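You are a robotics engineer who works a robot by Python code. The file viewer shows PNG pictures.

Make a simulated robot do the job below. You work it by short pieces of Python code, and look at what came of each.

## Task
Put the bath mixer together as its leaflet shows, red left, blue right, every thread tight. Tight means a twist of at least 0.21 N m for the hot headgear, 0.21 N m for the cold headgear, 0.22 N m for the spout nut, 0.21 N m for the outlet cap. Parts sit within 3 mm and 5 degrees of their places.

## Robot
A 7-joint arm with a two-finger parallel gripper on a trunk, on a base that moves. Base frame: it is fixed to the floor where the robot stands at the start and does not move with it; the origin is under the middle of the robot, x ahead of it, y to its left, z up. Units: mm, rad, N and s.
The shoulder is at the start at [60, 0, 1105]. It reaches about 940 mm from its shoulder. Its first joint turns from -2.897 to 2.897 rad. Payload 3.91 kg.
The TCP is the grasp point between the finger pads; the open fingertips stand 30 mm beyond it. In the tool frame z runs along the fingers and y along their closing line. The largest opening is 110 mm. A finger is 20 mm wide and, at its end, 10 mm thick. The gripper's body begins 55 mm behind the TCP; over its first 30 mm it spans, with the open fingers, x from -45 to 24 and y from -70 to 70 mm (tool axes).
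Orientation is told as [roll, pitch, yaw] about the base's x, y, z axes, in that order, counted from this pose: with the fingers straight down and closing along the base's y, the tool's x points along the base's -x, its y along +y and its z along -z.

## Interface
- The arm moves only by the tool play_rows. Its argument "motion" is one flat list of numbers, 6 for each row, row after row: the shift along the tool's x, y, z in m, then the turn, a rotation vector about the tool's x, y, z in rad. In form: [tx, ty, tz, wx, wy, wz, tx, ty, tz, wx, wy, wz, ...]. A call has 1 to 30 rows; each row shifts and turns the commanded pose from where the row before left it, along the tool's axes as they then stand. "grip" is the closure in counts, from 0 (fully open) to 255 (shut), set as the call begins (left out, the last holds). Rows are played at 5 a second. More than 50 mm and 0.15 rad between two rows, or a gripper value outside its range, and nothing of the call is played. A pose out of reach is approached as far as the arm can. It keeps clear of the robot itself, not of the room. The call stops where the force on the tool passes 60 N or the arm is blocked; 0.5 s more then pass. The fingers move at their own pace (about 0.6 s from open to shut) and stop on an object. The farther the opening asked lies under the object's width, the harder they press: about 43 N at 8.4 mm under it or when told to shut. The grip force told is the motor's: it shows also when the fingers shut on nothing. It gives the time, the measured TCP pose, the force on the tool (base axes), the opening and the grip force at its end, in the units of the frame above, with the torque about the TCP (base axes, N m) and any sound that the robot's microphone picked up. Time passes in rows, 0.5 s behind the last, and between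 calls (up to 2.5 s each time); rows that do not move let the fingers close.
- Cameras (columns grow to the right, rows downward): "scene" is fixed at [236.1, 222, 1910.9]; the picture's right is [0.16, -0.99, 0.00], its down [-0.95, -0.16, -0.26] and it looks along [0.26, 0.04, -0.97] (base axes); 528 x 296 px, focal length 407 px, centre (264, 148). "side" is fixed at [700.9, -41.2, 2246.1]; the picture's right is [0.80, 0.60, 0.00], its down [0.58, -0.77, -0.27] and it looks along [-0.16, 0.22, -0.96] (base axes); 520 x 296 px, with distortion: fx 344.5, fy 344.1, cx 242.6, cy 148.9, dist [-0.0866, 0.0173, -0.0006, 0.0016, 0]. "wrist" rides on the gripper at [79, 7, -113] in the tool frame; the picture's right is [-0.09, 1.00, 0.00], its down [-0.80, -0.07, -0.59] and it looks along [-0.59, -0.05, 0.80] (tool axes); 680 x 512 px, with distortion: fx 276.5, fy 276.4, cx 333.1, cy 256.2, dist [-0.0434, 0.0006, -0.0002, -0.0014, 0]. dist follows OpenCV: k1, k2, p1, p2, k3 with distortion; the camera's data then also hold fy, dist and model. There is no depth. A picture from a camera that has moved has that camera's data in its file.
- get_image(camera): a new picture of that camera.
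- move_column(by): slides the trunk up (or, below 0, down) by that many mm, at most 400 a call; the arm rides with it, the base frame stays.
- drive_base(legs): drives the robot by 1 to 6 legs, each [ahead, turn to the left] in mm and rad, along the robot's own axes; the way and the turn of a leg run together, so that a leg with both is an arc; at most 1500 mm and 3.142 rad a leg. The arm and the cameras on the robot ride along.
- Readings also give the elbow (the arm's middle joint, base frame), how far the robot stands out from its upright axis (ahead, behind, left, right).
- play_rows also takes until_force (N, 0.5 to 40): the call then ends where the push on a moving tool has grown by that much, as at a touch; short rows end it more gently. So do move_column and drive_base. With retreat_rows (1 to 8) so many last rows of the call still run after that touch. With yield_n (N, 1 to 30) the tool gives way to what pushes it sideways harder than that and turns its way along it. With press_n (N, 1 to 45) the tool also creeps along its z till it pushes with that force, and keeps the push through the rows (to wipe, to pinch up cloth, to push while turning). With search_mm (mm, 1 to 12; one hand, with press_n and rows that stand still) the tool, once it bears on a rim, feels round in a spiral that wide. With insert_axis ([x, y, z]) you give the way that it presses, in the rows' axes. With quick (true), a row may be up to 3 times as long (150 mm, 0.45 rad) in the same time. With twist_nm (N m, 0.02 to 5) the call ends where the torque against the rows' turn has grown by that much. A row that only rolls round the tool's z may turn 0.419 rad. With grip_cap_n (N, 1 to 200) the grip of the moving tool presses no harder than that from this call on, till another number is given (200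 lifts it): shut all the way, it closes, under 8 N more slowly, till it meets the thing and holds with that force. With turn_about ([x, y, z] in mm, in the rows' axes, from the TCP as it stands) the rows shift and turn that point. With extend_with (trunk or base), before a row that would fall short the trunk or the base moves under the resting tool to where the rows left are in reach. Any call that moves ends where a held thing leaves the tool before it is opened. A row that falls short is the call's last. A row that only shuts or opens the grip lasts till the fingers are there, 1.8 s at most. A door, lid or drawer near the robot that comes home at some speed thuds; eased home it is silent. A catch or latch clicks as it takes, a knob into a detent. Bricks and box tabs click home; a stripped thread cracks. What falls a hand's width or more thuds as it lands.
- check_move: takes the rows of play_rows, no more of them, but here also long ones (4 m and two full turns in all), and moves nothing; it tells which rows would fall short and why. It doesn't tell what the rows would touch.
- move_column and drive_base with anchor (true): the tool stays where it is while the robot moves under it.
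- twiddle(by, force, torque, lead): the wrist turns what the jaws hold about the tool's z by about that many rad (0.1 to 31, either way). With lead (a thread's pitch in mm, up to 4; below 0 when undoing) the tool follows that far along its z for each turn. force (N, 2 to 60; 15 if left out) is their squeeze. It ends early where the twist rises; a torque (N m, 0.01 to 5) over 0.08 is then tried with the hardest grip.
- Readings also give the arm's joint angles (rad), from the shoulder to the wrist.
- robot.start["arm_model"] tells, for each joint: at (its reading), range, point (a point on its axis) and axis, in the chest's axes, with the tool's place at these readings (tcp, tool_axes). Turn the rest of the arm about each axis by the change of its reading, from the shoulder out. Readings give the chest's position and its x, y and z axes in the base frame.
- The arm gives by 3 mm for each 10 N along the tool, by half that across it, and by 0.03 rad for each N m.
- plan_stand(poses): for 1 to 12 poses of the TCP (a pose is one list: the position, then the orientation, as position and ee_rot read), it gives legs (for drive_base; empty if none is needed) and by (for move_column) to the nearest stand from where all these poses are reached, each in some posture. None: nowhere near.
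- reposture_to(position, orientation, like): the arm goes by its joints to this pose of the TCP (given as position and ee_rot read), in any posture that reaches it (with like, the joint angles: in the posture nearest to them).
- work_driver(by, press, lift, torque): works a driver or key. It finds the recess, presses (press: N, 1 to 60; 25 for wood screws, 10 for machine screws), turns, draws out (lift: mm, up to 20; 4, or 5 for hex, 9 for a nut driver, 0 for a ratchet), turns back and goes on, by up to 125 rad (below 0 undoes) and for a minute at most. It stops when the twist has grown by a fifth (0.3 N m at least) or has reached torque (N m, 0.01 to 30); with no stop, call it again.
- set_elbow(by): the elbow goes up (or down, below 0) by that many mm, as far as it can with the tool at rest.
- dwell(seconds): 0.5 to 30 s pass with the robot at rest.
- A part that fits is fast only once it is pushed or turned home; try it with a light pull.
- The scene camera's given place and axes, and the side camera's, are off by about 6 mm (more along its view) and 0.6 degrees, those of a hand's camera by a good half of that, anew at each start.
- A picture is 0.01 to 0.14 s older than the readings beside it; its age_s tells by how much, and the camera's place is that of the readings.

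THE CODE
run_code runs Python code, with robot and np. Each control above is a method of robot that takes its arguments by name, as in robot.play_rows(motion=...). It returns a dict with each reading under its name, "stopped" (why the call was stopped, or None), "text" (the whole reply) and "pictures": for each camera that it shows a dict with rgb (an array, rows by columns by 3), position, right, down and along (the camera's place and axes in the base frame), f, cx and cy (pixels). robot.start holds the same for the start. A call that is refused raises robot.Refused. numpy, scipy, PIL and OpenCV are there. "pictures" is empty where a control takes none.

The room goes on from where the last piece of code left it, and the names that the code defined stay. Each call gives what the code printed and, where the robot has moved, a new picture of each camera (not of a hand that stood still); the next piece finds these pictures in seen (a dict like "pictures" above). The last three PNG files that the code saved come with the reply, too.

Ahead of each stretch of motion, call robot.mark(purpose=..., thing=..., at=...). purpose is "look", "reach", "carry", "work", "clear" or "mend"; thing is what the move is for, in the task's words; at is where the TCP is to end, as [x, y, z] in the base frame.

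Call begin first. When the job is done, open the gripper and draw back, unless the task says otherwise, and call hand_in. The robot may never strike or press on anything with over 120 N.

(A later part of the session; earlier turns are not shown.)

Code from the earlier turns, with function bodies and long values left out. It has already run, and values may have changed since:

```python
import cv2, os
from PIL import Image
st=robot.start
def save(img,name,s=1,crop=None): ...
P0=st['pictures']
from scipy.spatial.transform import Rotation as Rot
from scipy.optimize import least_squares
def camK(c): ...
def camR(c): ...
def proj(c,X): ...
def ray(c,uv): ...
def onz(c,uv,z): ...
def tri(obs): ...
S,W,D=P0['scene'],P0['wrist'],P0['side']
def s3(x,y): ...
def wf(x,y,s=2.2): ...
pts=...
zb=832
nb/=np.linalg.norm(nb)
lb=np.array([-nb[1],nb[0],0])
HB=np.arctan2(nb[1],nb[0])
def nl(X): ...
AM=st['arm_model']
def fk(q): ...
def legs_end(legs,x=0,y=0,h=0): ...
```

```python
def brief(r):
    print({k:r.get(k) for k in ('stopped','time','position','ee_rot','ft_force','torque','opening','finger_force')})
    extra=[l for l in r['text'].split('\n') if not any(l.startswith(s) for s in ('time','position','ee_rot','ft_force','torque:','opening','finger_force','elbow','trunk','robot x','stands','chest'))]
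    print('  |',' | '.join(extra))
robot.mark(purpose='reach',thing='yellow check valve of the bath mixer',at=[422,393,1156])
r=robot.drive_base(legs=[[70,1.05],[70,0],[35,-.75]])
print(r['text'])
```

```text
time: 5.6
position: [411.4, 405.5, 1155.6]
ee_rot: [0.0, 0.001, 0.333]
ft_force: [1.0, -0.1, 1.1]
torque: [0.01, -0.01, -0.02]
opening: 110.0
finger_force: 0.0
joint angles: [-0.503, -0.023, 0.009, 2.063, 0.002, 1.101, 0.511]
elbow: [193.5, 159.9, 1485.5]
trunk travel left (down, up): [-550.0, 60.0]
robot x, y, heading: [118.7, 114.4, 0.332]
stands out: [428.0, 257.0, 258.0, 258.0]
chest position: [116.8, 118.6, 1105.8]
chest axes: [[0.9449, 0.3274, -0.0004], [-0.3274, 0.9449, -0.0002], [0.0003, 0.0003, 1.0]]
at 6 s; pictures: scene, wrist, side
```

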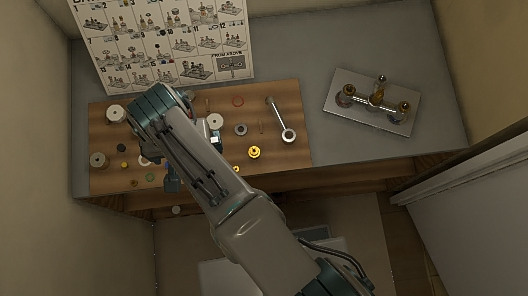

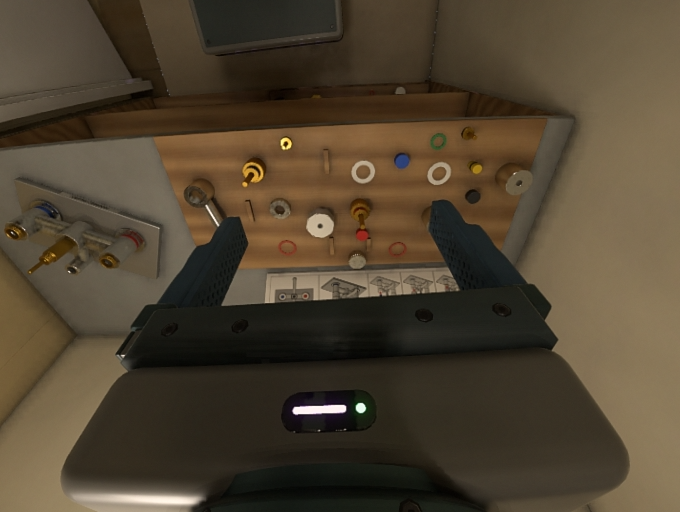

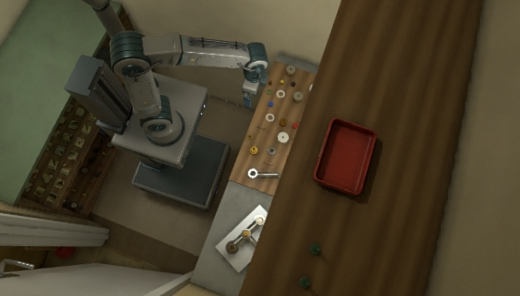

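```python
R0=np.diag([-1.,1,-1])
def RR(yaw,pitch=0,roll=0): return Rot.from_euler('xyz',[roll,pitch,yaw]).as_matrix()@R0
def Rof(r): return RR(r['ee_rot'][2],r['ee_rot'][1],r['ee_rot'][0])
def B(n,l,z): return n*nb+l*lb+np.array([0,0,z])
G={'last':r,'p':np.array(r['position']),'R':Rof(r),'grip':0}
VIEWS=[dict(cam=P0['wrist'],r=st,tag='start'),dict(cam=seen['wrist'],r=r,tag='stand')]
def log(r,tag=''):
    G['last']=r
    if r.get('pictures') and 'wrist' in r['pictures']:
        VIEWS.append(dict(cam=r['pictures']['wrist'],r={k:v for k,v in r.items() if k!='pictures'},tag=tag))
def snap(tag=''):
    r=robot.get_image(camera='wrist'); c=r['pictures']['wrist']
    VIEWS.append(dict(cam=c,r={k:v for k,v in G['last'].items() if k!='pictures'},tag=tag)); return c
def sync():
    G['p']=np.array(G['last']['position']);G['R']=Rof(G['last'])
def rows_of(poses,p=None,R=None):
    p=G['p'] if p is None else p; R=G['R'] if R is None else R; out=[]
    for q,Q in poses:
        out+=list(R.T@(q-p)/1000)+list(Rot.from_matrix(R.T@Q).as_rotvec()); p,R=q,Q
    return [float(x) for x in out]
def eul(R):
    e=Rot.from_matrix(R@R0).as_euler('xyz'); return e
def path(wps,vmax=46,wmax=.135,acc=16,blend=40,vend=0):
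    """wps: (position, [roll,pitch,yaw] or yaw or None); corners rounded; returns poses per row"""
    e0=eul(G['R']); K=[np.r_[G['p'],e0]]
    sc=vmax/wmax
    for p,e in wps:
        if e is None: e=[np.nan]*3
        elif np.ndim(e)==0: e=[0,0,e]
        K.append(np.r_[p,e])
    K=np.array(K,float)
    d=np.r_[0,np.cumsum(np.linalg.norm(np.diff(K[:,:3],axis=0),axis=1)+1e-6)]
    ok=~np.isnan(K[:,3])
    for j in (3,4,5): K[:,j]=np.interp(d,d[ok],K[ok,j])
    pts=[K[0]]
    for i in range(1,len(K)-1):
        a,b,c=K[i-1],K[i],K[i+1]
        la=np.linalg.norm((b-a)[:3])+1e-9;lc=np.linalg.norm((c-b)[:3])+1e-9
        fa=min(blend/la,.5 if i>1 else .7);fc=min(blend/lc,.5 if i<len(K)-2 else .7)
        A=b+(a-b)*fa;C=b+(c-b)*fc
        for t in np.linspace(0,1,15): pts.append((1-t)**2*A+2*t*(1-t)*b+t*t*C)
    pts.append(K[-1]);pts=np.array(pts)
    dd=np.diff(pts,axis=0)
    s=np.r_[0,np.cumsum(np.maximum(np.linalg.norm(dd[:,:3],axis=1),sc*np.linalg.norm(dd[:,3:],axis=1))+1e-9)]
    L=s[-1];n=1
    while True:
        i=np.arange(n); v=np.minimum(np.minimum(vmax,acc*(i+.7)),vend+acc*(n-i-.5))
        if v.sum()>=L: break
        n+=1
    ss=np.cumsum(v)*L/v.sum()
    Q=np.stack([np.interp(ss,s,pts[:,j]) for j in range(6)],1)
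    return [(q[:3],RR(q[5],q[4],q[3])) for q in Q]
def cnt(mm): return int(np.clip(round(255*(1-mm/110)),0,255))
def play(poses,open_mm=None,tag='',quiet=False,**kw):
    if open_mm is not None: kw['grip']=cnt(open_mm); G['grip']=kw['grip']
    while True:
        part,poses=poses[:30],poses[30:]
        r=robot.play_rows(motion=rows_of(part),**kw)
        G['p'],G['R']=part[-1]; log(r,tag)
        if r['stopped'] or not poses: break
    err=np.array(r['position'])-G['p']; er=Rot.from_matrix(Rof(r)@G['R'].T).as_rotvec()
    if not quiet: brief(r); print('  meas-cmd',err,np.round(er*1000,1))
    return r
def go(wps,open_mm=None,tag='',vmax=46,acc=16,blend=40,wmax=.135,**kw):
    return play(path(wps,vmax=vmax,acc=acc,blend=blend,wmax=wmax),open_mm,tag,**kw)
def chk(wps,**k):
    print(robot.check_move(motion=rows_of(path(wps,**k)[:30]))['text'])
def wimg(i=-1): return VIEWS[i]['cam']['rgb'][::-1,::-1].copy()
tgt=B(660,330,1100)
chk([(tgt,[0,-.78,HB])])
robot.mark(purpose='look',thing='leaflet',at=list(tgt))
r=go([(tgt,[0,-.78,HB])],tag='leaflet')
print(r['pictures'].keys(),len(VIEWS))
save(wimg(),'a.png',3,(80,190,600,512))
```

```text
every row is in reach
{'stopped': None, 'time': 7.8, 'position': [533.4, 509.7, 1102.7], 'ee_rot': [0.005, -0.78, 0.301], 'ft_force': [-0.4, 0.1, 0.4], 'torque': [0.0, 0.04, 0.02], 'opening': 110.0, 'finger_force': 0.1}
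  | joint angles: [-0.737, 0.227, -0.105, 2.126, -1.286, 0.449, 1.782] | joints allow a turn about the tool's z of: [1.222, -4.712]
  meas-cmd [-0.93  0.79  2.7 ] [3.4 1.  7.1]
dict_keys([]) 2
at 8 s; pictures: scene, wrist, side, a.png
```

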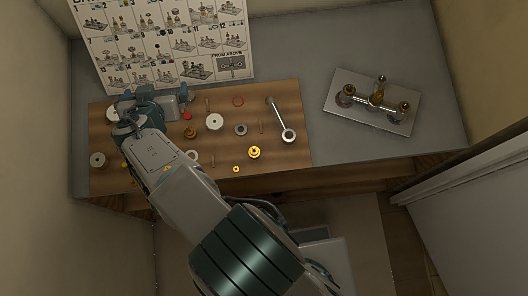

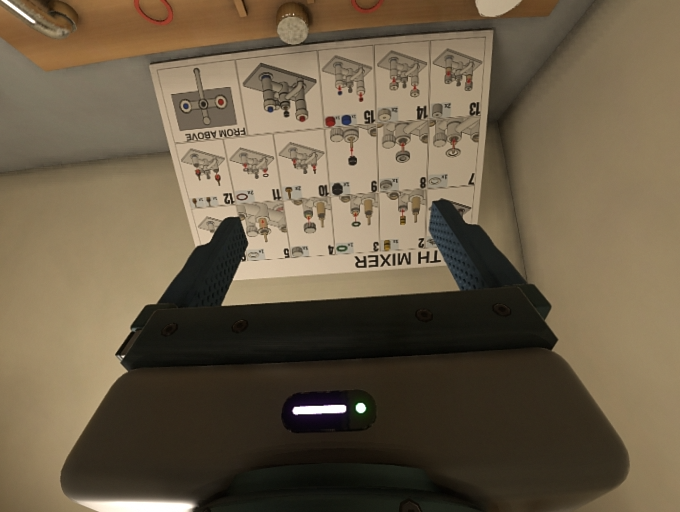

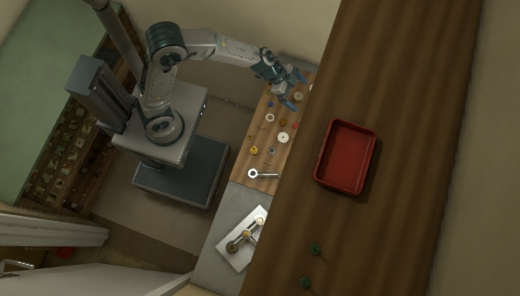

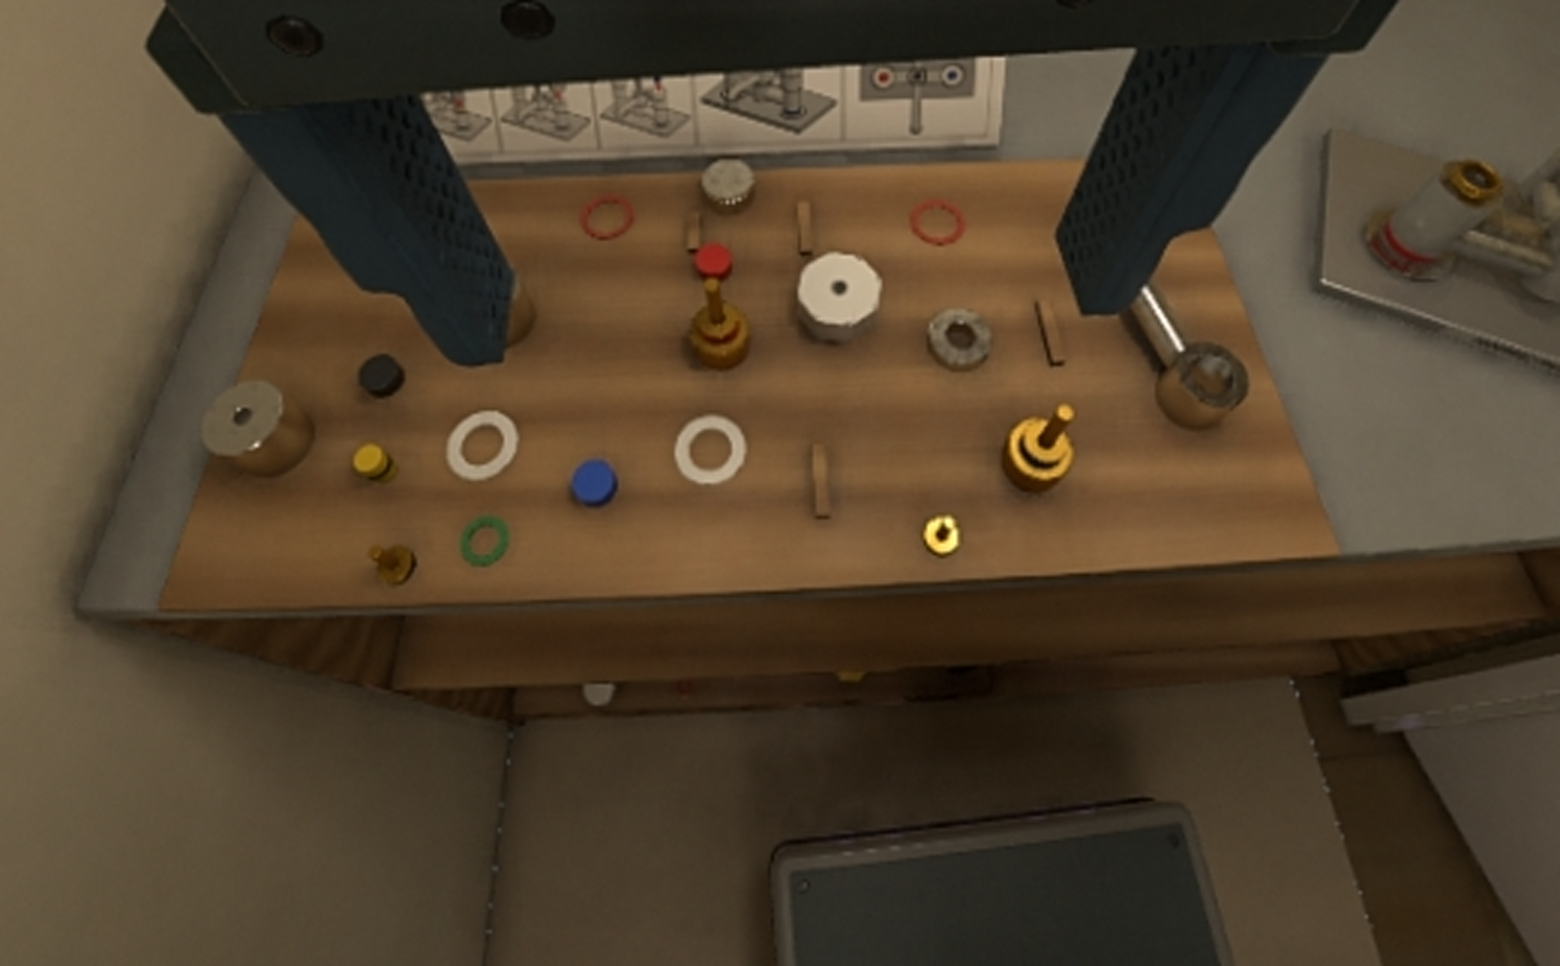

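```python
def snap(tag='',n=3):
    cs=[robot.get_image(camera='wrist') for i in range(n)]
    c=dict(cs[-1]['pictures']['wrist']); c['rgb']=np.clip(np.mean([x['pictures']['wrist']['rgb'].astype(float) for x in cs],0)+.5,0,255).astype(np.uint8)
    VIEWS.append(dict(cam=c,r={k:v for k,v in G['last'].items() if k!='pictures'},tag=tag)); return c
c=snap('leaflet',8)
print(robot.get_image(camera='wrist')['text'])
def warp(c,O,U,V,w,h):
    xs,ys=np.meshgrid(np.arange(w),np.arange(h))
    X=O+xs.reshape(-1,1)*U+ys.reshape(-1,1)*V
    uv=proj(c,X).astype(np.float32).reshape(h,w,2)
    return cv2.remap(c['rgb'],uv[...,0],uv[...,1],cv2.INTER_LANCZOS4)
im=wimg()
def sharp(im,s=3,a=.8): return np.clip(im.astype(float)*(1+a)-a*cv2.GaussianBlur(im,(0,0),s),0,255).astype(np.uint8)
for name,cr in (('a.png',(180,230,370,400)),('b.png',(330,230,535,400)),('c.png',(300,365,535,470))):
    x=cv2.resize(im[cr[1]:cr[3],cr[0]:cr[2]],None,fx=7,fy=7,interpolation=cv2.INTER_LANCZOS4)
    Image.fromarray(sharp(x,5)).save(name)
```

```text
taken
at 8 s; pictures: a.png, b.png, c.png
```

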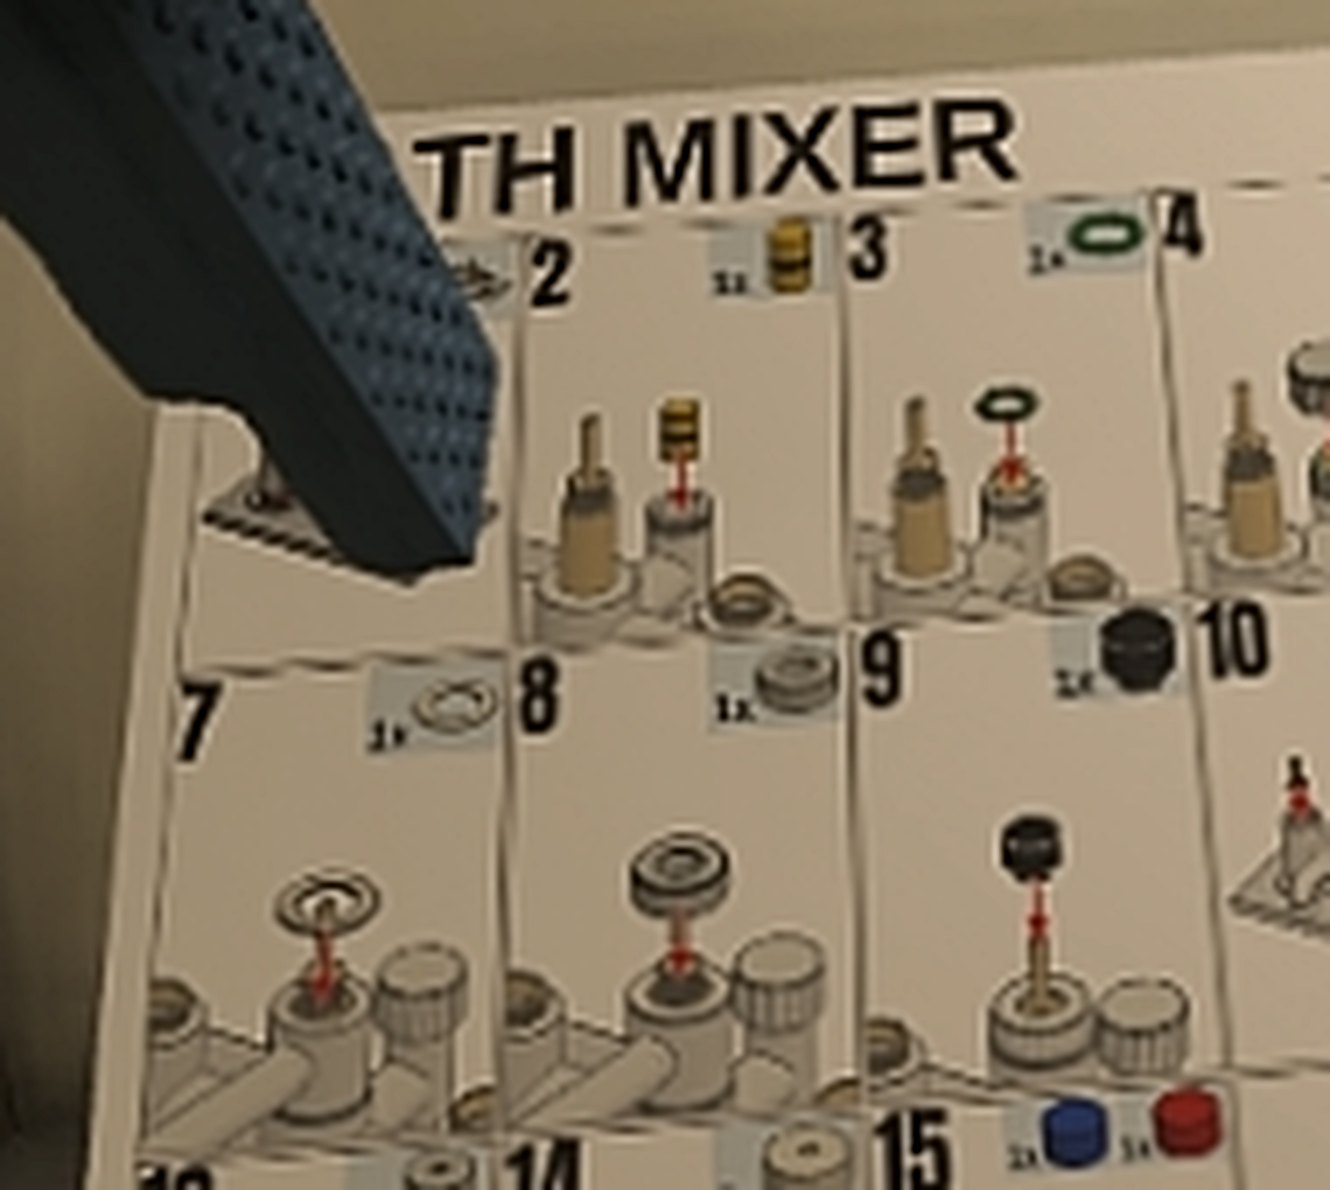

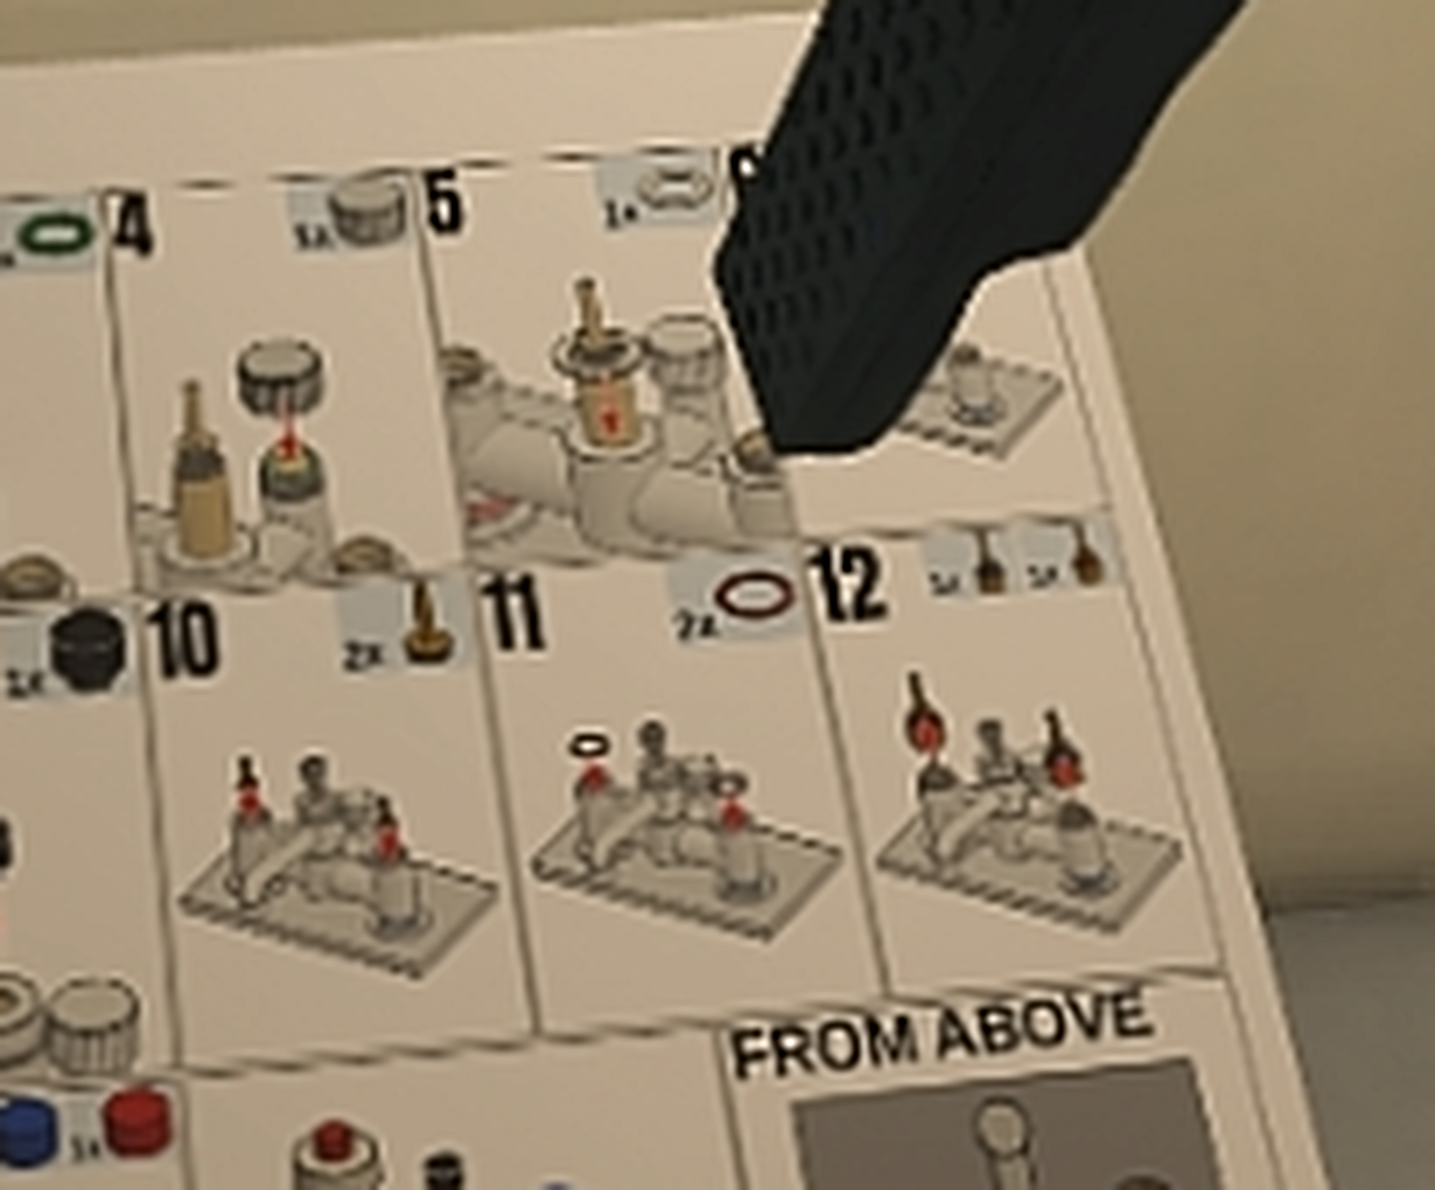

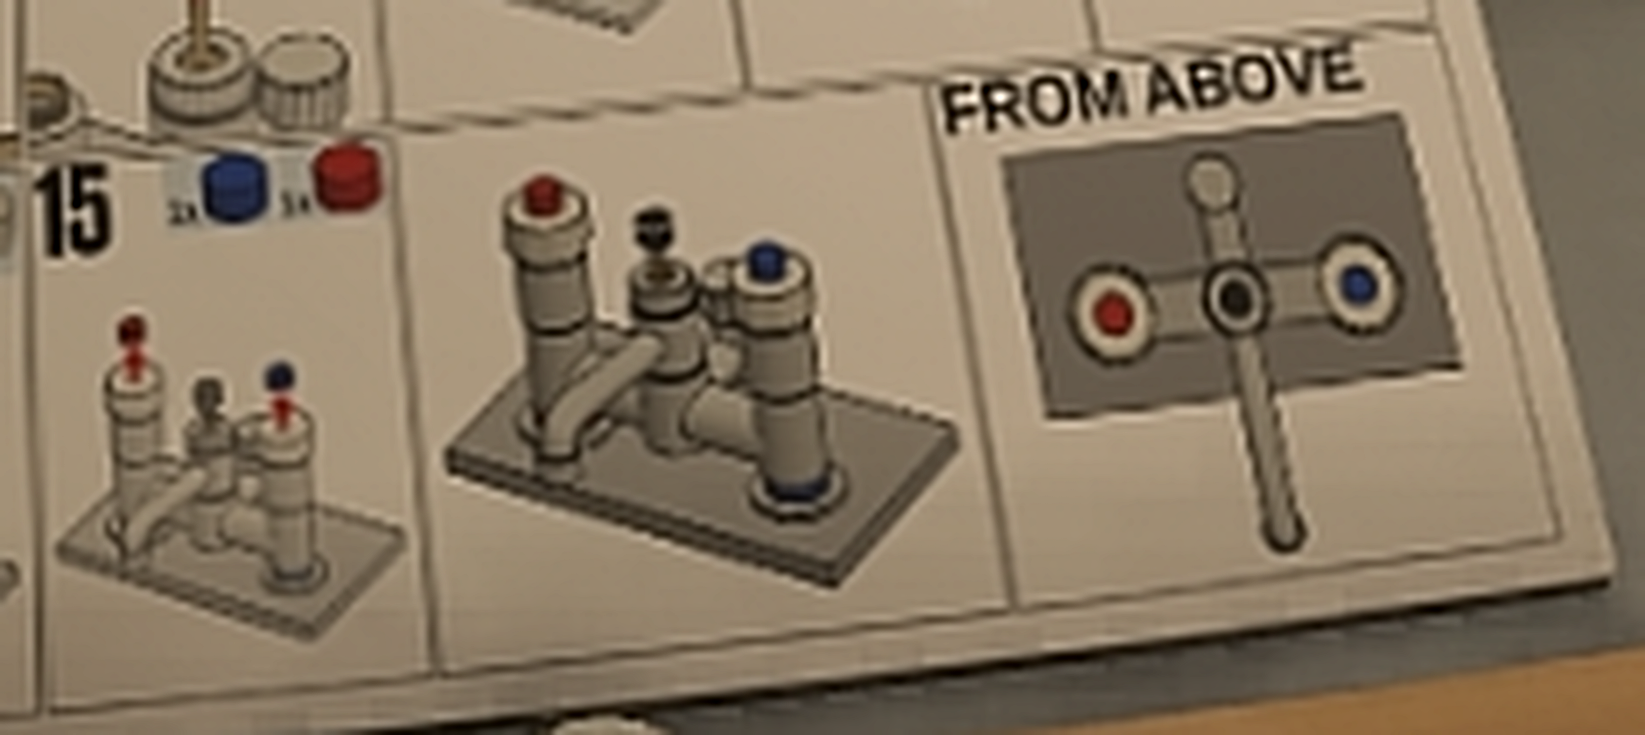

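```python
W1=VIEWS[1]['cam']
def w1(x,y): return np.array([679-(80+(x+.5)/3-.5),511-(190+(y+.5)/3-.5)])
def w0(x,y): return np.array([679-((x+.5)/4.2-.5),511-(210+(y+.5)/4.2-.5)])
def sc6(x,y): return np.array([85+(x+.5)/6-.5,75+(y+.5)/6-.5])
T={'yellow':((369,459),(171,700),(235,538)),'green':((484,540),(367,758),(389,612)),'wA':((482,445),(357,636),(361,506)),'wB':((710,449),(686,542),(636,488)),
'blue':((593,480),(513,630),(504,538)),'red':((714,258),(676,293),(615,243)),'black':((379,372),(185,580),(216,435)),'ringA':((607,217),(530,283),(463,185)),'ringB':((937,222),None,(918,157)),
'cap':((728,178),(686,190),(622,123)),'nut':((960,335),None,(936,325)),'handleA':(None,(192,363),(180,224)),'handleB':((839,287),None,(777,277)),'shroudA':((242,415),None,(73,508)),'shroudB':(None,(314,422),(326,321)),
'hot':((712,286),(607,322),(622,318)),'cold':((1065,412),(1078,349),(1018,445)),'jA':((375,553),(178,817),(285,642)),'jB':((943,522),(981,533),(906,557)),'spout':((1211,376),(1319,254),(1223,361))}
ROUGH={}
for k,(a,b,c_) in T.items():
    obs=([(W1,w1(*a))] if a else [])+([(W,w0(*b))] if b else [])+[(S,sc6(*c_))]
    X,e=tri(obs);ROUGH[k]=X
    print(k,X,nl(X),e, tri(obs[:2])[0] if a and b else '')
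save(wimg(1),'a.png',7,(505,220,680,350))
```

```text
yellow [413.91 630.44 857.14] [580.5 481.5 857.1] [array([-1.1, -0.9]), array([ 0.8, -0.2]), array([-0.4, -0.5])] [416.23 637.2  849.77]
green [395.48 562.04 839.25] [542.8 421.5 839.2] [array([-1.6, -1.2]), array([ 0.6, -0.2]), array([-0.8, -0.6])] [397.77 568.86 830.5 ]
wA [440.23 585.79 838.51] [592.6 431.1 838.5] [array([-1.4, -0.8]), array([0.5, 0.1]), array([-0.6, -0.3])] [442.87 592.36 830.4 ]
wB [469.3  466.86 836.99] [585.5 308.8 837. ] [array([-1.9, -0.8]), array([-0.1, -0.1]), array([-1.2, -0.4])] [472.11 471.51 830.2 ]
blue [435.63 517.55 846.8 ] [568.2 367.2 846.8] [array([-2. , -1.2]), array([ 0.5, -0.3]), array([-1. , -0.7])] [438.95 524.08 837.69]
red [579.16 498.46 846.43] [699.8 306.9 846.4] [array([-1.6, -0.3]), array([-0.1, -0.1]), array([-1.1, -0.1])] [582.98 503.06 840.38]
black [459.04 651.94 854.34] [629.9 488.8 854.3] [array([-1.3, -0.8]), array([ 1.1, -0.3]), array([-0.4, -0.5])] [462.77 660.52 845.26]
ringA [598.25 577.4  835.76] [741.2 376.7 835.8] [array([-1.4, -0.2]), array([-0.1,  0.3]), array([-1. ,  0.2])] [601.73 582.74 829.77]
ringB [657.34 371.84 816.26] [737.4 162.9 816.3] [array([-1.2, -1.1]), array([-0.9, -0.7])] 
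cap [635.08 507.21 850.81] [755.8 298.9 850.8] [array([-1.1, -0.6]), array([-0.8,  1. ]), array([-1.3,  0.3])] [636.63 510.53 847.98]
nut [574.06 347.04 822.84] [650.6 163.6 822.8] [array([-1.1, -1.5]), array([-0.7, -0.9])] 
handleA [550.27 688.81 862.97] [728.  497.3 863. ] [array([-0. ,  0.1]), array([-0.,  0.])] 
handleB [577.26 421.62 844.46] [675.5 234.  844.5] [array([-1.4, -1.1]), array([-1. , -0.6])] 
shroudA [411.41 692.   882.28] [596.1 541.1 882.3] [array([ 0.6, -0.8]), array([ 0.2, -0.5])] 
shroudB [513.01 607.87 873.68] [668.6 430.9 873.7] [array([-0.1,  0.1]), array([-0. ,  0.1])] 
hot [526.42 474.8  908.8 ] [642.4 299.7 908.8] [array([-3.7, -1. ]), array([ 0.1, -0.1]), array([-2.1, -0.5])] [533.19 483.45 897.85]
cold [503.9  298.59 901.05] [569.3 137.8 901. ] [array([-3.3, -2.2]), array([-1.8, -0.9]), array([-2.5, -1.8])] [507.69 302.52 897.69]
jA [371.68 593.82 871.18] [529.4 458.8 871.2] [array([-2.4, -2.2]), array([ 1.4, -0.5]), array([-0.9, -1.1])] [374.77 605.51 858.01]
jB [456.13 341.91 854.45] [536.3 193.2 854.5] [array([-3.1, -1.5]), array([-1.7, -0.9]), array([-2.5, -1.3])] [458.7  346.17 850.91]
spout [567.71 214.53 854.89] [605.6  38.8 854.9] [array([-1.4,  0.1]), array([-1.7, -0.9]), array([-1.7, -0.7])] [566.66 217.47 857.81]
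at 8 s; pictures: a.png
```

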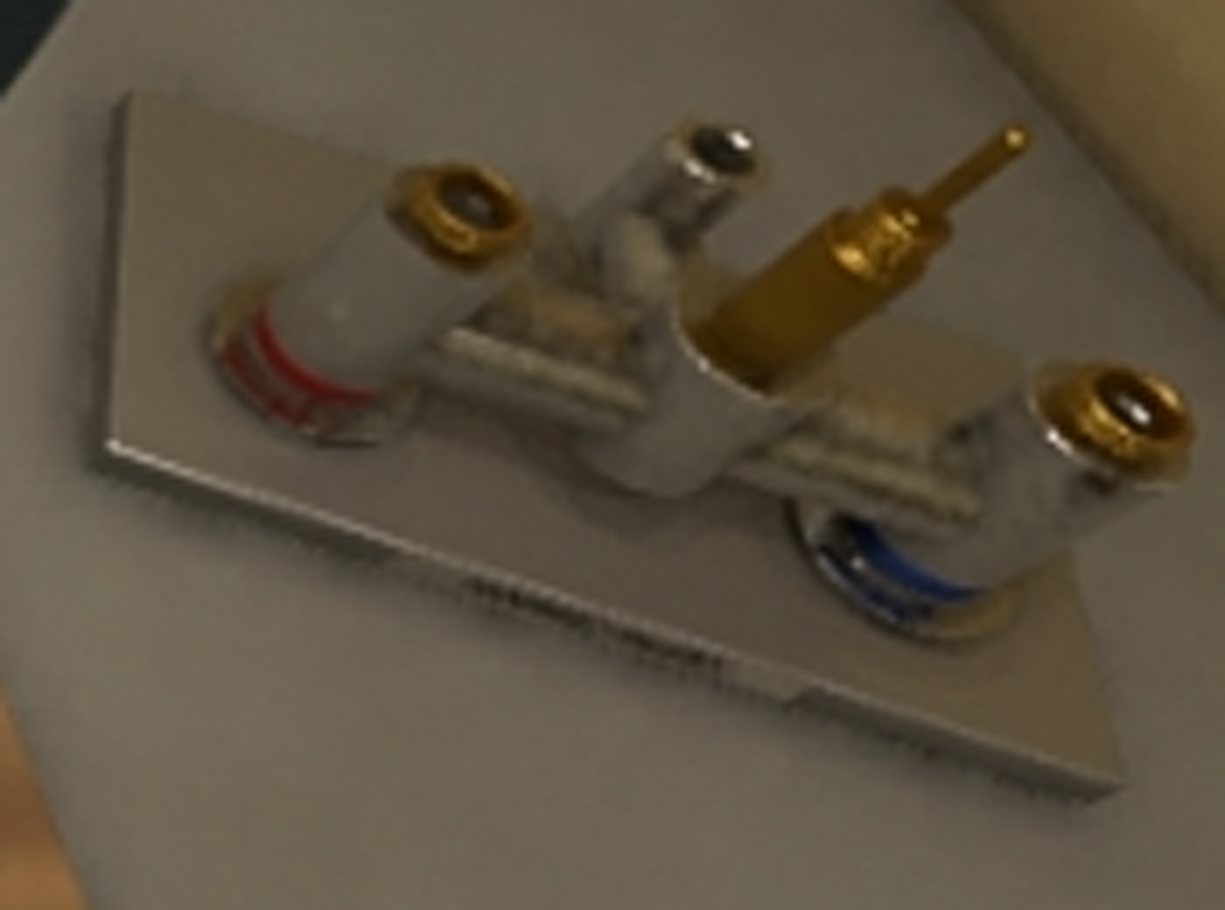

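```python
tgt=np.array([416,637,935.])
chk([(tgt,.8)])
robot.mark(purpose='reach',thing='yellow check valve',at=[416,637,868])
r=go([(tgt,.8)],open_mm=32)
c=snap('yellow hover')
save(wimg(),'a.png',3,(80,190,600,512))
```

```text
every row is in reach
{'stopped': None, 'time': 10.3, 'position': [413.9, 636.7, 934.6], 'ee_rot': [-0.002, 0.0, 0.798], 'ft_force': [-0.6, 0.2, 0.0], 'torque': [-0.01, 0.0, -0.01], 'opening': 32.0, 'finger_force': 0.1}
  | joint angles: [-0.463, 0.785, 0.471, 1.634, -0.449, 0.833, 0.656] | joints allow a turn about the tool's z of: [3.491, -4.014]
  meas-cmd [-2.1 -0.3 -0.4] [-1.4 -1.4 -2. ]
at 10 s; pictures: scene, wrist, side, a.png
```

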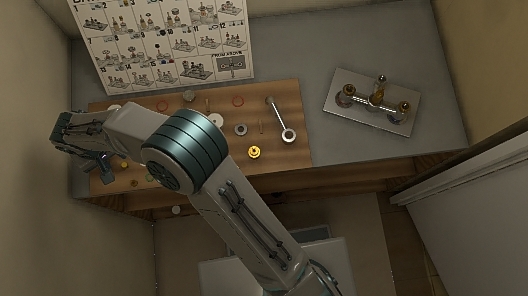

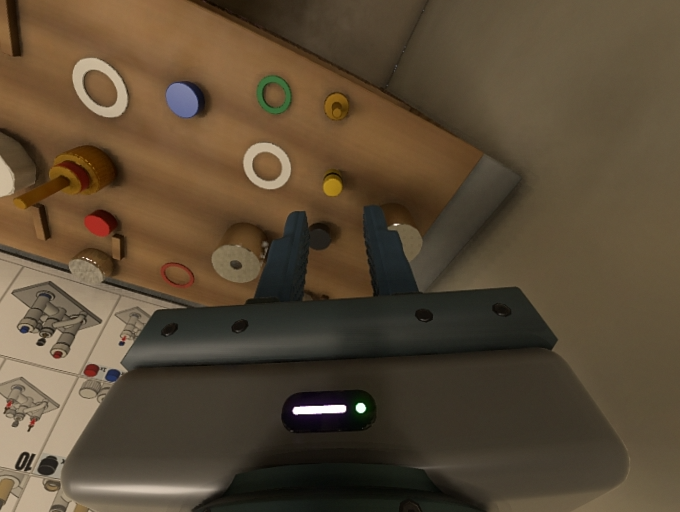

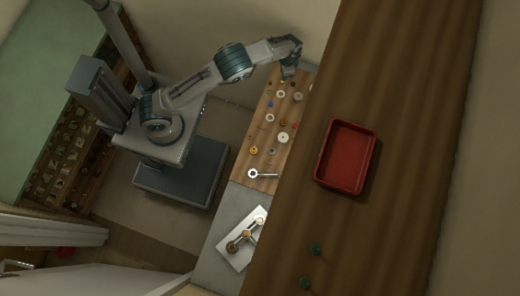

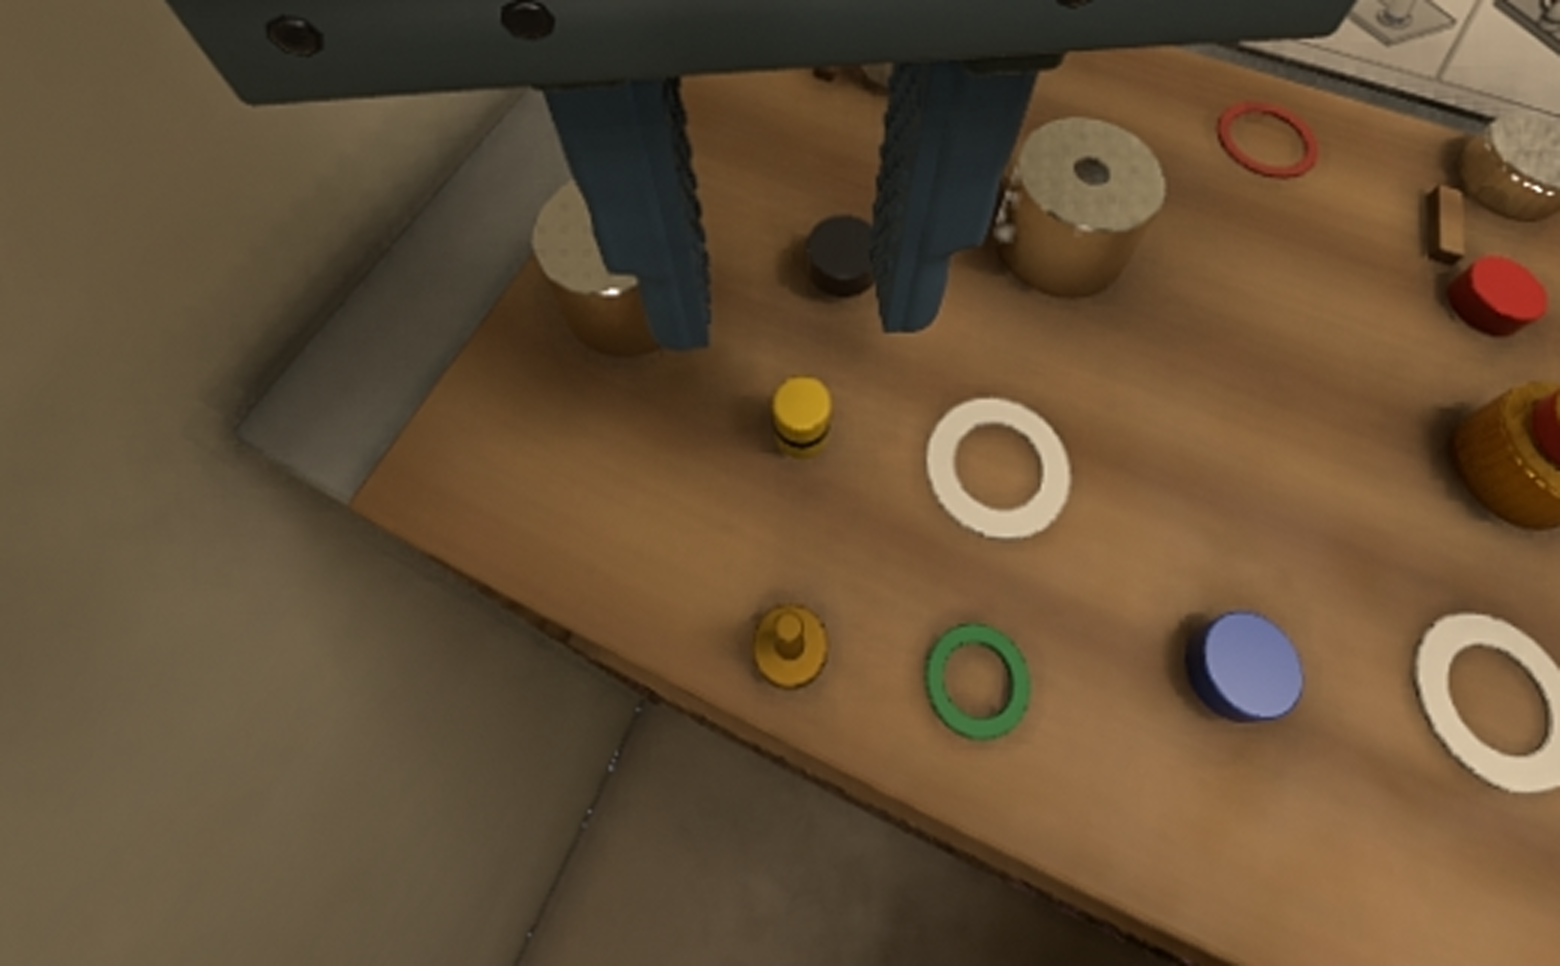

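```python
from scipy.ndimage import map_coordinates, gaussian_filter1d
CAL={'d':np.zeros(6)}
def corr(cam,d=None,e=None):
    d=CAL['d'] if d is None else d
    if e is not None: d=d+e
    R=camR(cam); c=dict(cam)
    c['position']=np.array(cam['position'])+R.T@d[:3]
    R2=Rot.from_rotvec(d[3:]/1000).as_matrix()@R
    c['right'],c['down'],c['along']=R2
    return c
def cv(i): return corr(VIEWS[i]['cam'])
def circ(c,r,n=72):
    a=np.linspace(0,2*np.pi,n,endpoint=False); N=np.c_[np.cos(a),np.sin(a),0*a]
    return np.array(c)+r*N,N
def edges(cam,c,r,side='all',search=2.5,n=72,minmag=6,lim=.15):
    X,N=circ(c,r,n); uv=proj(cam,X); nn=proj(cam,X+N*.1)-uv
    t=np.roll(uv,-1,0)-np.roll(uv,1,0); t/=np.linalg.norm(t,axis=1)[:,None]
    m=np.c_[t[:,1],-t[:,0]]; m*=np.sign((m*nn).sum(1))[:,None]
    h=cam['position']-X; h[:,2]=0; h/=np.linalg.norm(h,axis=1)[:,None]; f=(h*N).sum(1)
    if side=='far': keep=f<lim
    elif side=='near': keep=f>-lim
    elif side=='all': keep=np.ones(n,bool)
    else: keep=(f>side[0])&(f<side[1])
    H,Wd=cam['rgb'].shape[:2]
    keep&=(uv[:,0]>4)&(uv[:,0]<Wd-5)&(uv[:,1]>4)&(uv[:,1]<H-5)
    s=np.arange(-search-1,search+1.01,.125); out=[]
    im=cam['rgb'].astype(float)
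    Pp=uv[:,None,:]+s[None,:,None]*m[:,None,:]
    x0,y0=np.maximum(Pp.reshape(-1,2).min(0).astype(int)-6,0); x1,y1=Pp.reshape(-1,2).max(0).astype(int)+7
    sub=im[y0:y1,x0:x1]
    if sub.size==0 or not keep.any(): return np.zeros((0,2))
    pr=np.stack([map_coordinates(sub[...,k],[Pp[...,1]-y0,Pp[...,0]-x0],order=3,mode='nearest') for k in range(3)],-1)
    g=np.linalg.norm(gaussian_filter1d(pr,3,axis=1,order=1,mode='nearest'),axis=2)*8
    for i in np.where(keep)[0]:
        gi=g[i]; pk=[j for j in range(8,len(s)-8) if gi[j]>=gi[j-1] and gi[j]>gi[j+1] and gi[j]>minmag]
        if not pk: continue
        j=max(pk,key=lambda j:gi[j]*np.exp(-.5*(s[j]/search)**2))
        dj=.5*(gi[j-1]-gi[j+1])/(gi[j-1]-2*gi[j]+gi[j+1])
        out.append(uv[i]+(s[j]+dj*.125)*m[i])
    return np.array(out).reshape(-1,2)
def cres(cam,pts,c,r):
    X=onz(cam,pts,c[2]); d=X-np.array(c); rho=np.linalg.norm(d[:,:2],axis=1)
    N=d/rho[:,None]; Y=np.array(c)+r*N
    u=proj(cam,Y); t=proj(cam,Y+.1*np.c_[-N[:,1],N[:,0],0*rho])-u; t/=np.linalg.norm(t,axis=1)[:,None]
    e=pts-u; return np.abs(e[:,0]*t[:,1]-e[:,1]*t[:,0])*np.sign(rho-r)
def show(cam,circles=(),pts=(),center=None,half=50,s=10,name=None,lines=(),gain=1.,ret=False):
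    u=proj(cam,center)[0] if len(center)==3 else np.array(center)
    hx,hy=(half,half) if np.ndim(half)==0 else half
    x0,y0=int(round(u[0]-hx)),int(round(u[1]-hy))
    pad=cv2.copyMakeBorder(cam['rgb'],400,400,400,400,cv2.BORDER_CONSTANT)
    im=cv2.resize(pad[y0+400:y0+400+2*hy,x0+400:x0+400+2*hx],None,fx=s,fy=s,interpolation=cv2.INTER_CUBIC)
    if gain!=1: im=(255*(im/255.)**(1/gain)).astype(np.uint8)
    f=lambda p:((np.array(p)-[x0,y0]+.5)*s-.5)
    cols=[(0,255,255),(255,0,255),(0,255,0),(255,255,0),(255,80,80),(80,80,255)]
    for k,(c,r) in enumerate(circles):
        for p in f(proj(cam,circ(c,r,48)[0] if r>0 else [c])): cv2.circle(im,(int(p[0]*16),int(p[1]*16)),18 if r>0 else 40,cols[k%6],-1,cv2.LINE_AA,4)
    for L in lines:
        q=f(proj(cam,L)); cv2.polylines(im,[(q*16).astype(np.int32)],False,(0,255,0),1,cv2.LINE_AA,4)
    for P_ in pts:
        for p in f(P_): cv2.circle(im,(int(p[0]*16),int(p[1]*16)),16,(255,0,0),-1,cv2.LINE_AA,4)
    im=im[::-1,::-1].copy()
    G['back']=lambda x,y:np.array([x0+(2*hx*s-1-x+.5)/s-.5,y0+(2*hy*s-1-y+.5)/s-.5])
    if name: Image.fromarray(im).save(name)
    return im
def grid(ims,name,cols=4):
    while len(ims)%cols: ims=ims+[ims[0]*0]
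    Image.fromarray(np.vstack([np.hstack(ims[i:i+cols]) for i in range(0,len(ims),cols)])).save(name)
def w3(x,y): return w1(x,y)
V3={'yellow':(802,403),'green':(977,681),'wA':(998,466),'wB':(1497,702),'blue':(1252,666),'red':(1503,289),'ringA':(1267,139),'shroudB':(1091,170),'jA':(789,627),'black':(841,248)}
for k,p in V3.items():
    a,b,_=T[k]
    X,e=tri([(cv(3),w3(*p))]+([(W1,w1(*a))] if a else [])+[(W,w0(*b))]); ROUGH[k]=X; print(k,X,e)
```

```text
yellow [416.86 638.   849.1 ] [array([ 0.5, -1.2]), array([0. , 0.4]), array([-0.1,  0.3])]
green [397.88 568.77 830.66] [array([ 0.2, -0.3]), array([-0.1,  0.1]), array([0. , 0.1])]
wA [443.16 592.42 830.51] [array([ 0.3, -0.7]), array([0. , 0.1]), array([-0. ,  0.3])]
wB [472.13 471.72 829.57] [array([-0.3,  0.5]), array([0., 0.]), array([-0.1, -0.2])]
blue [438.62 523.42 838.85] [array([0.2, 0.1]), array([-0.2,  0. ]), array([ 0.2, -0.1])]
red [584.18 504.16 837.87] [array([-0.5,  0.6]), array([0.2, 0.1]), array([-0.3, -0.4])]
ringA [601.54 582.52 830.19] [array([ 0.1, -0.1]), array([-0. ,  0.1]), array([ 0.1, -0. ])]
shroudB [517.41 616.72 865.58] [array([ 0. , -0.1]), array([0. , 0.1])]
jA [375.21 606.13 857.26] [array([ 0.6, -1. ]), array([-0.1,  0.4]), array([-0.1,  0.1])]
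black [463.23 661.83 843.85] [array([-0.2, -0.1]), array([0.1, 0.2]), array([-0. , -0.2])]
at 10 s; pictures: none, as the robot has not moved
```

```python
# features: name -> dict(c=center, r=[radii], sides=[...]);  OBS: list of (view, name, k, pts)
F={'wA':dict(c=ROUGH['wA'].copy(),r=[18.,11.],sides=['far','near']),
   'wB':dict(c=ROUGH['wB'].copy(),r=[18.,11.],sides=['far','near']),
   'green':dict(c=ROUGH['green'].copy(),r=[12.,8.],sides=['far','near']),
   'ringA':dict(c=ROUGH['ringA'].copy(),r=[15.,12.],sides=['far','near']),
   'blue':dict(c=ROUGH['blue'].copy(),r=[11.],sides=['all']),
   'red':dict(c=ROUGH['red'].copy(),r=[11.],sides=['all']),
   'yellow':dict(c=ROUGH['yellow'].copy(),r=[7.],sides=['all']),
   'black':dict(c=ROUGH['black'].copy(),r=[10.],sides=['far']),
   'shroudB':dict(c=ROUGH['shroudB'].copy(),r=[19.,4.5],sides=['far','all'])}
VIS={0:['wA','wB','green','ringA','blue','red','yellow','black','shroudB'],1:['wA','wB','green','ringA','blue','red','yellow','black'],2:[],3:['wA','wB','green','ringA','blue','red','yellow','shroudB']}
EV={}
def cvv(i): return corr(VIEWS[i]['cam'],None,EV.get(i))
OBS={}
def observe(i,names,search=2.):
    for n in names:
        f=F[n]
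        for k,(r_,sd) in enumerate(zip(f['r'],f['sides'])):
            cam=cvv(i); u=proj(cam,circ(f['c'],r_,12)[0]); per=np.linalg.norm(u-np.roll(u,1,0),axis=1).sum()
            OBS[(i,n,k)]=edges(cam,f['c'],r_,sd,search,n=int(np.clip(per/1.5,16,60)))
def bundle(sp=.15,sr=.4,verbose=True,fixcal=False,extra=None):
    keys=[k for k in OBS if len(OBS[k])>3]; names=sorted({k[1] for k in keys}); vs=sorted({k[0] for k in keys})
    x0=list(CAL['d']); iv={};ifn={}
    for v in vs: iv[v]=len(x0); x0+=list(EV.get(v,np.zeros(6)))
    for n in names: ifn[n]=len(x0); x0+=list(F[n]['c'])+list(F[n]['r'])
    x0=np.array(x0,float); d0=CAL['d'].copy()
    def res(x,det=False):
        cams={v:corr(VIEWS[v]['cam'],x[:6],x[iv[v]:iv[v]+6]) for v in vs}; out=[];D_={}
        for k in keys:
            j=ifn[k[1]]; e=cres(cams[k[0]],OBS[k],x[j:j+3],x[j+3+k[2]]); D_[k]=e
            e=e/.25; e=np.sign(e)*np.sqrt(2*np.log1p(e*e/2))
            out.append(e*min(1,np.sqrt(10/len(e))))
        if det: return D_
        out.append((x[:6]-d0)*1e3 if fixcal else x[:6]/[3,3,3,6,6,6])
        for v in vs: out.append(x[iv[v]:iv[v]+6]/([sp]*3+[sr]*3)/VIEWS[v].get('loose',1))
        for n in names: out.append((x[ifn[n]:ifn[n]+3]-x0[ifn[n]:ifn[n]+3])/20)
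        if extra: out.append(extra(x[:6],{n:x[ifn[n]:ifn[n]+3+len(F[n]['r'])] for n in names}))
        return np.concatenate(out)
    s=least_squares(res,x0,diff_step=None,max_nfev=25,x_scale=1.)
    x=s.x; C=np.linalg.inv(s.jac.T@s.jac+1e-9*np.eye(len(x))); sd=np.sqrt(np.diag(C))
    CAL['d']=x[:6].copy()
    for v in vs: EV[v]=x[iv[v]:iv[v]+6].copy()
    for n in names: j=ifn[n]; F[n]['c']=x[j:j+3].copy(); F[n]['r']=list(x[j+3:j+3+len(F[n]['r'])]); F[n]['sd']=sd[j:j+3]
    if verbose:
        print('cal',x[:6],'+-',sd[:6]); D_=res(x,True)
        for v in vs: print(' view',v,EV[v],'mad px',round(np.median(np.abs(np.concatenate([D_[k] for k in keys if k[0]==v]))),3))
        for n in names: print(' ',n,F[n]['c'],np.array(F[n]['r']),'+-',F[n]['sd'])
VIEWS[0]['loose']=3
import time;t=time.time()
for it in range(3):
    for i in VIS: observe(i,VIS[i],2.5 if it==0 else 1.5)
    bundle(verbose=it==2)
print(time.time()-t)
def fshow(i,n,half=30,s=6,**k):
    return show(cvv(i),[(F[n]['c'],r_) for r_ in F[n]['r']],[OBS[q] for q in OBS if q[:2]==(i,n)],F[n]['c'],half,s,**k)
grid([fshow(3,n) for n in VIS[3]],'a.png')
grid([fshow(1,n,15,12) for n in VIS[1]],'b.png')
```

```text
cal [ 2.12 -0.59 -0.37 -2.44  2.   -0.62] +- [2.02 2.24 2.42 2.25 2.57 3.37]
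 view 0 [ 0.15 -0.25  0.13 -0.81 -0.09  0.46] mad px 0.112
 view 1 [-0.03  0.05 -0.02  0.27  0.07 -0.06] mad px 0.109
 view 3 [ 0.01 -0.02  0.   -0.19 -0.05  0.01] mad px 0.126
  black [460.   660.45 847.61] [10.8] +- [2.26 2.32 2.88]
  blue [436.35 524.33 840.42] [10.53] +- [2.12 2.14 2.83]
  green [395.86 569.25 832.36] [11.78  7.81] +- [2.02 2.02 2.84]
  red [580.34 504.39 840.12] [10.67] +- [2.52 2.65 2.85]
  ringA [598.6  582.84 831.26] [13.42 12.9 ] +- [2.61 2.74 2.86]
  shroudB [514.46 616.78 866.14] [20.04  4.85] +- [2.38 2.45 2.81]
  wA [441.51 593.16 831.1 ] [18.72 11.61] +- [2.17 2.19 2.84]
  wB [470.   472.46 830.36] [18.7  11.71] +- [2.21 2.25 2.85]
  yellow [414.9  638.26 851.36] [6.96] +- [2.13 2.14 2.84]
79.2492618560791
at 10 s; pictures: a.png, b.png
```

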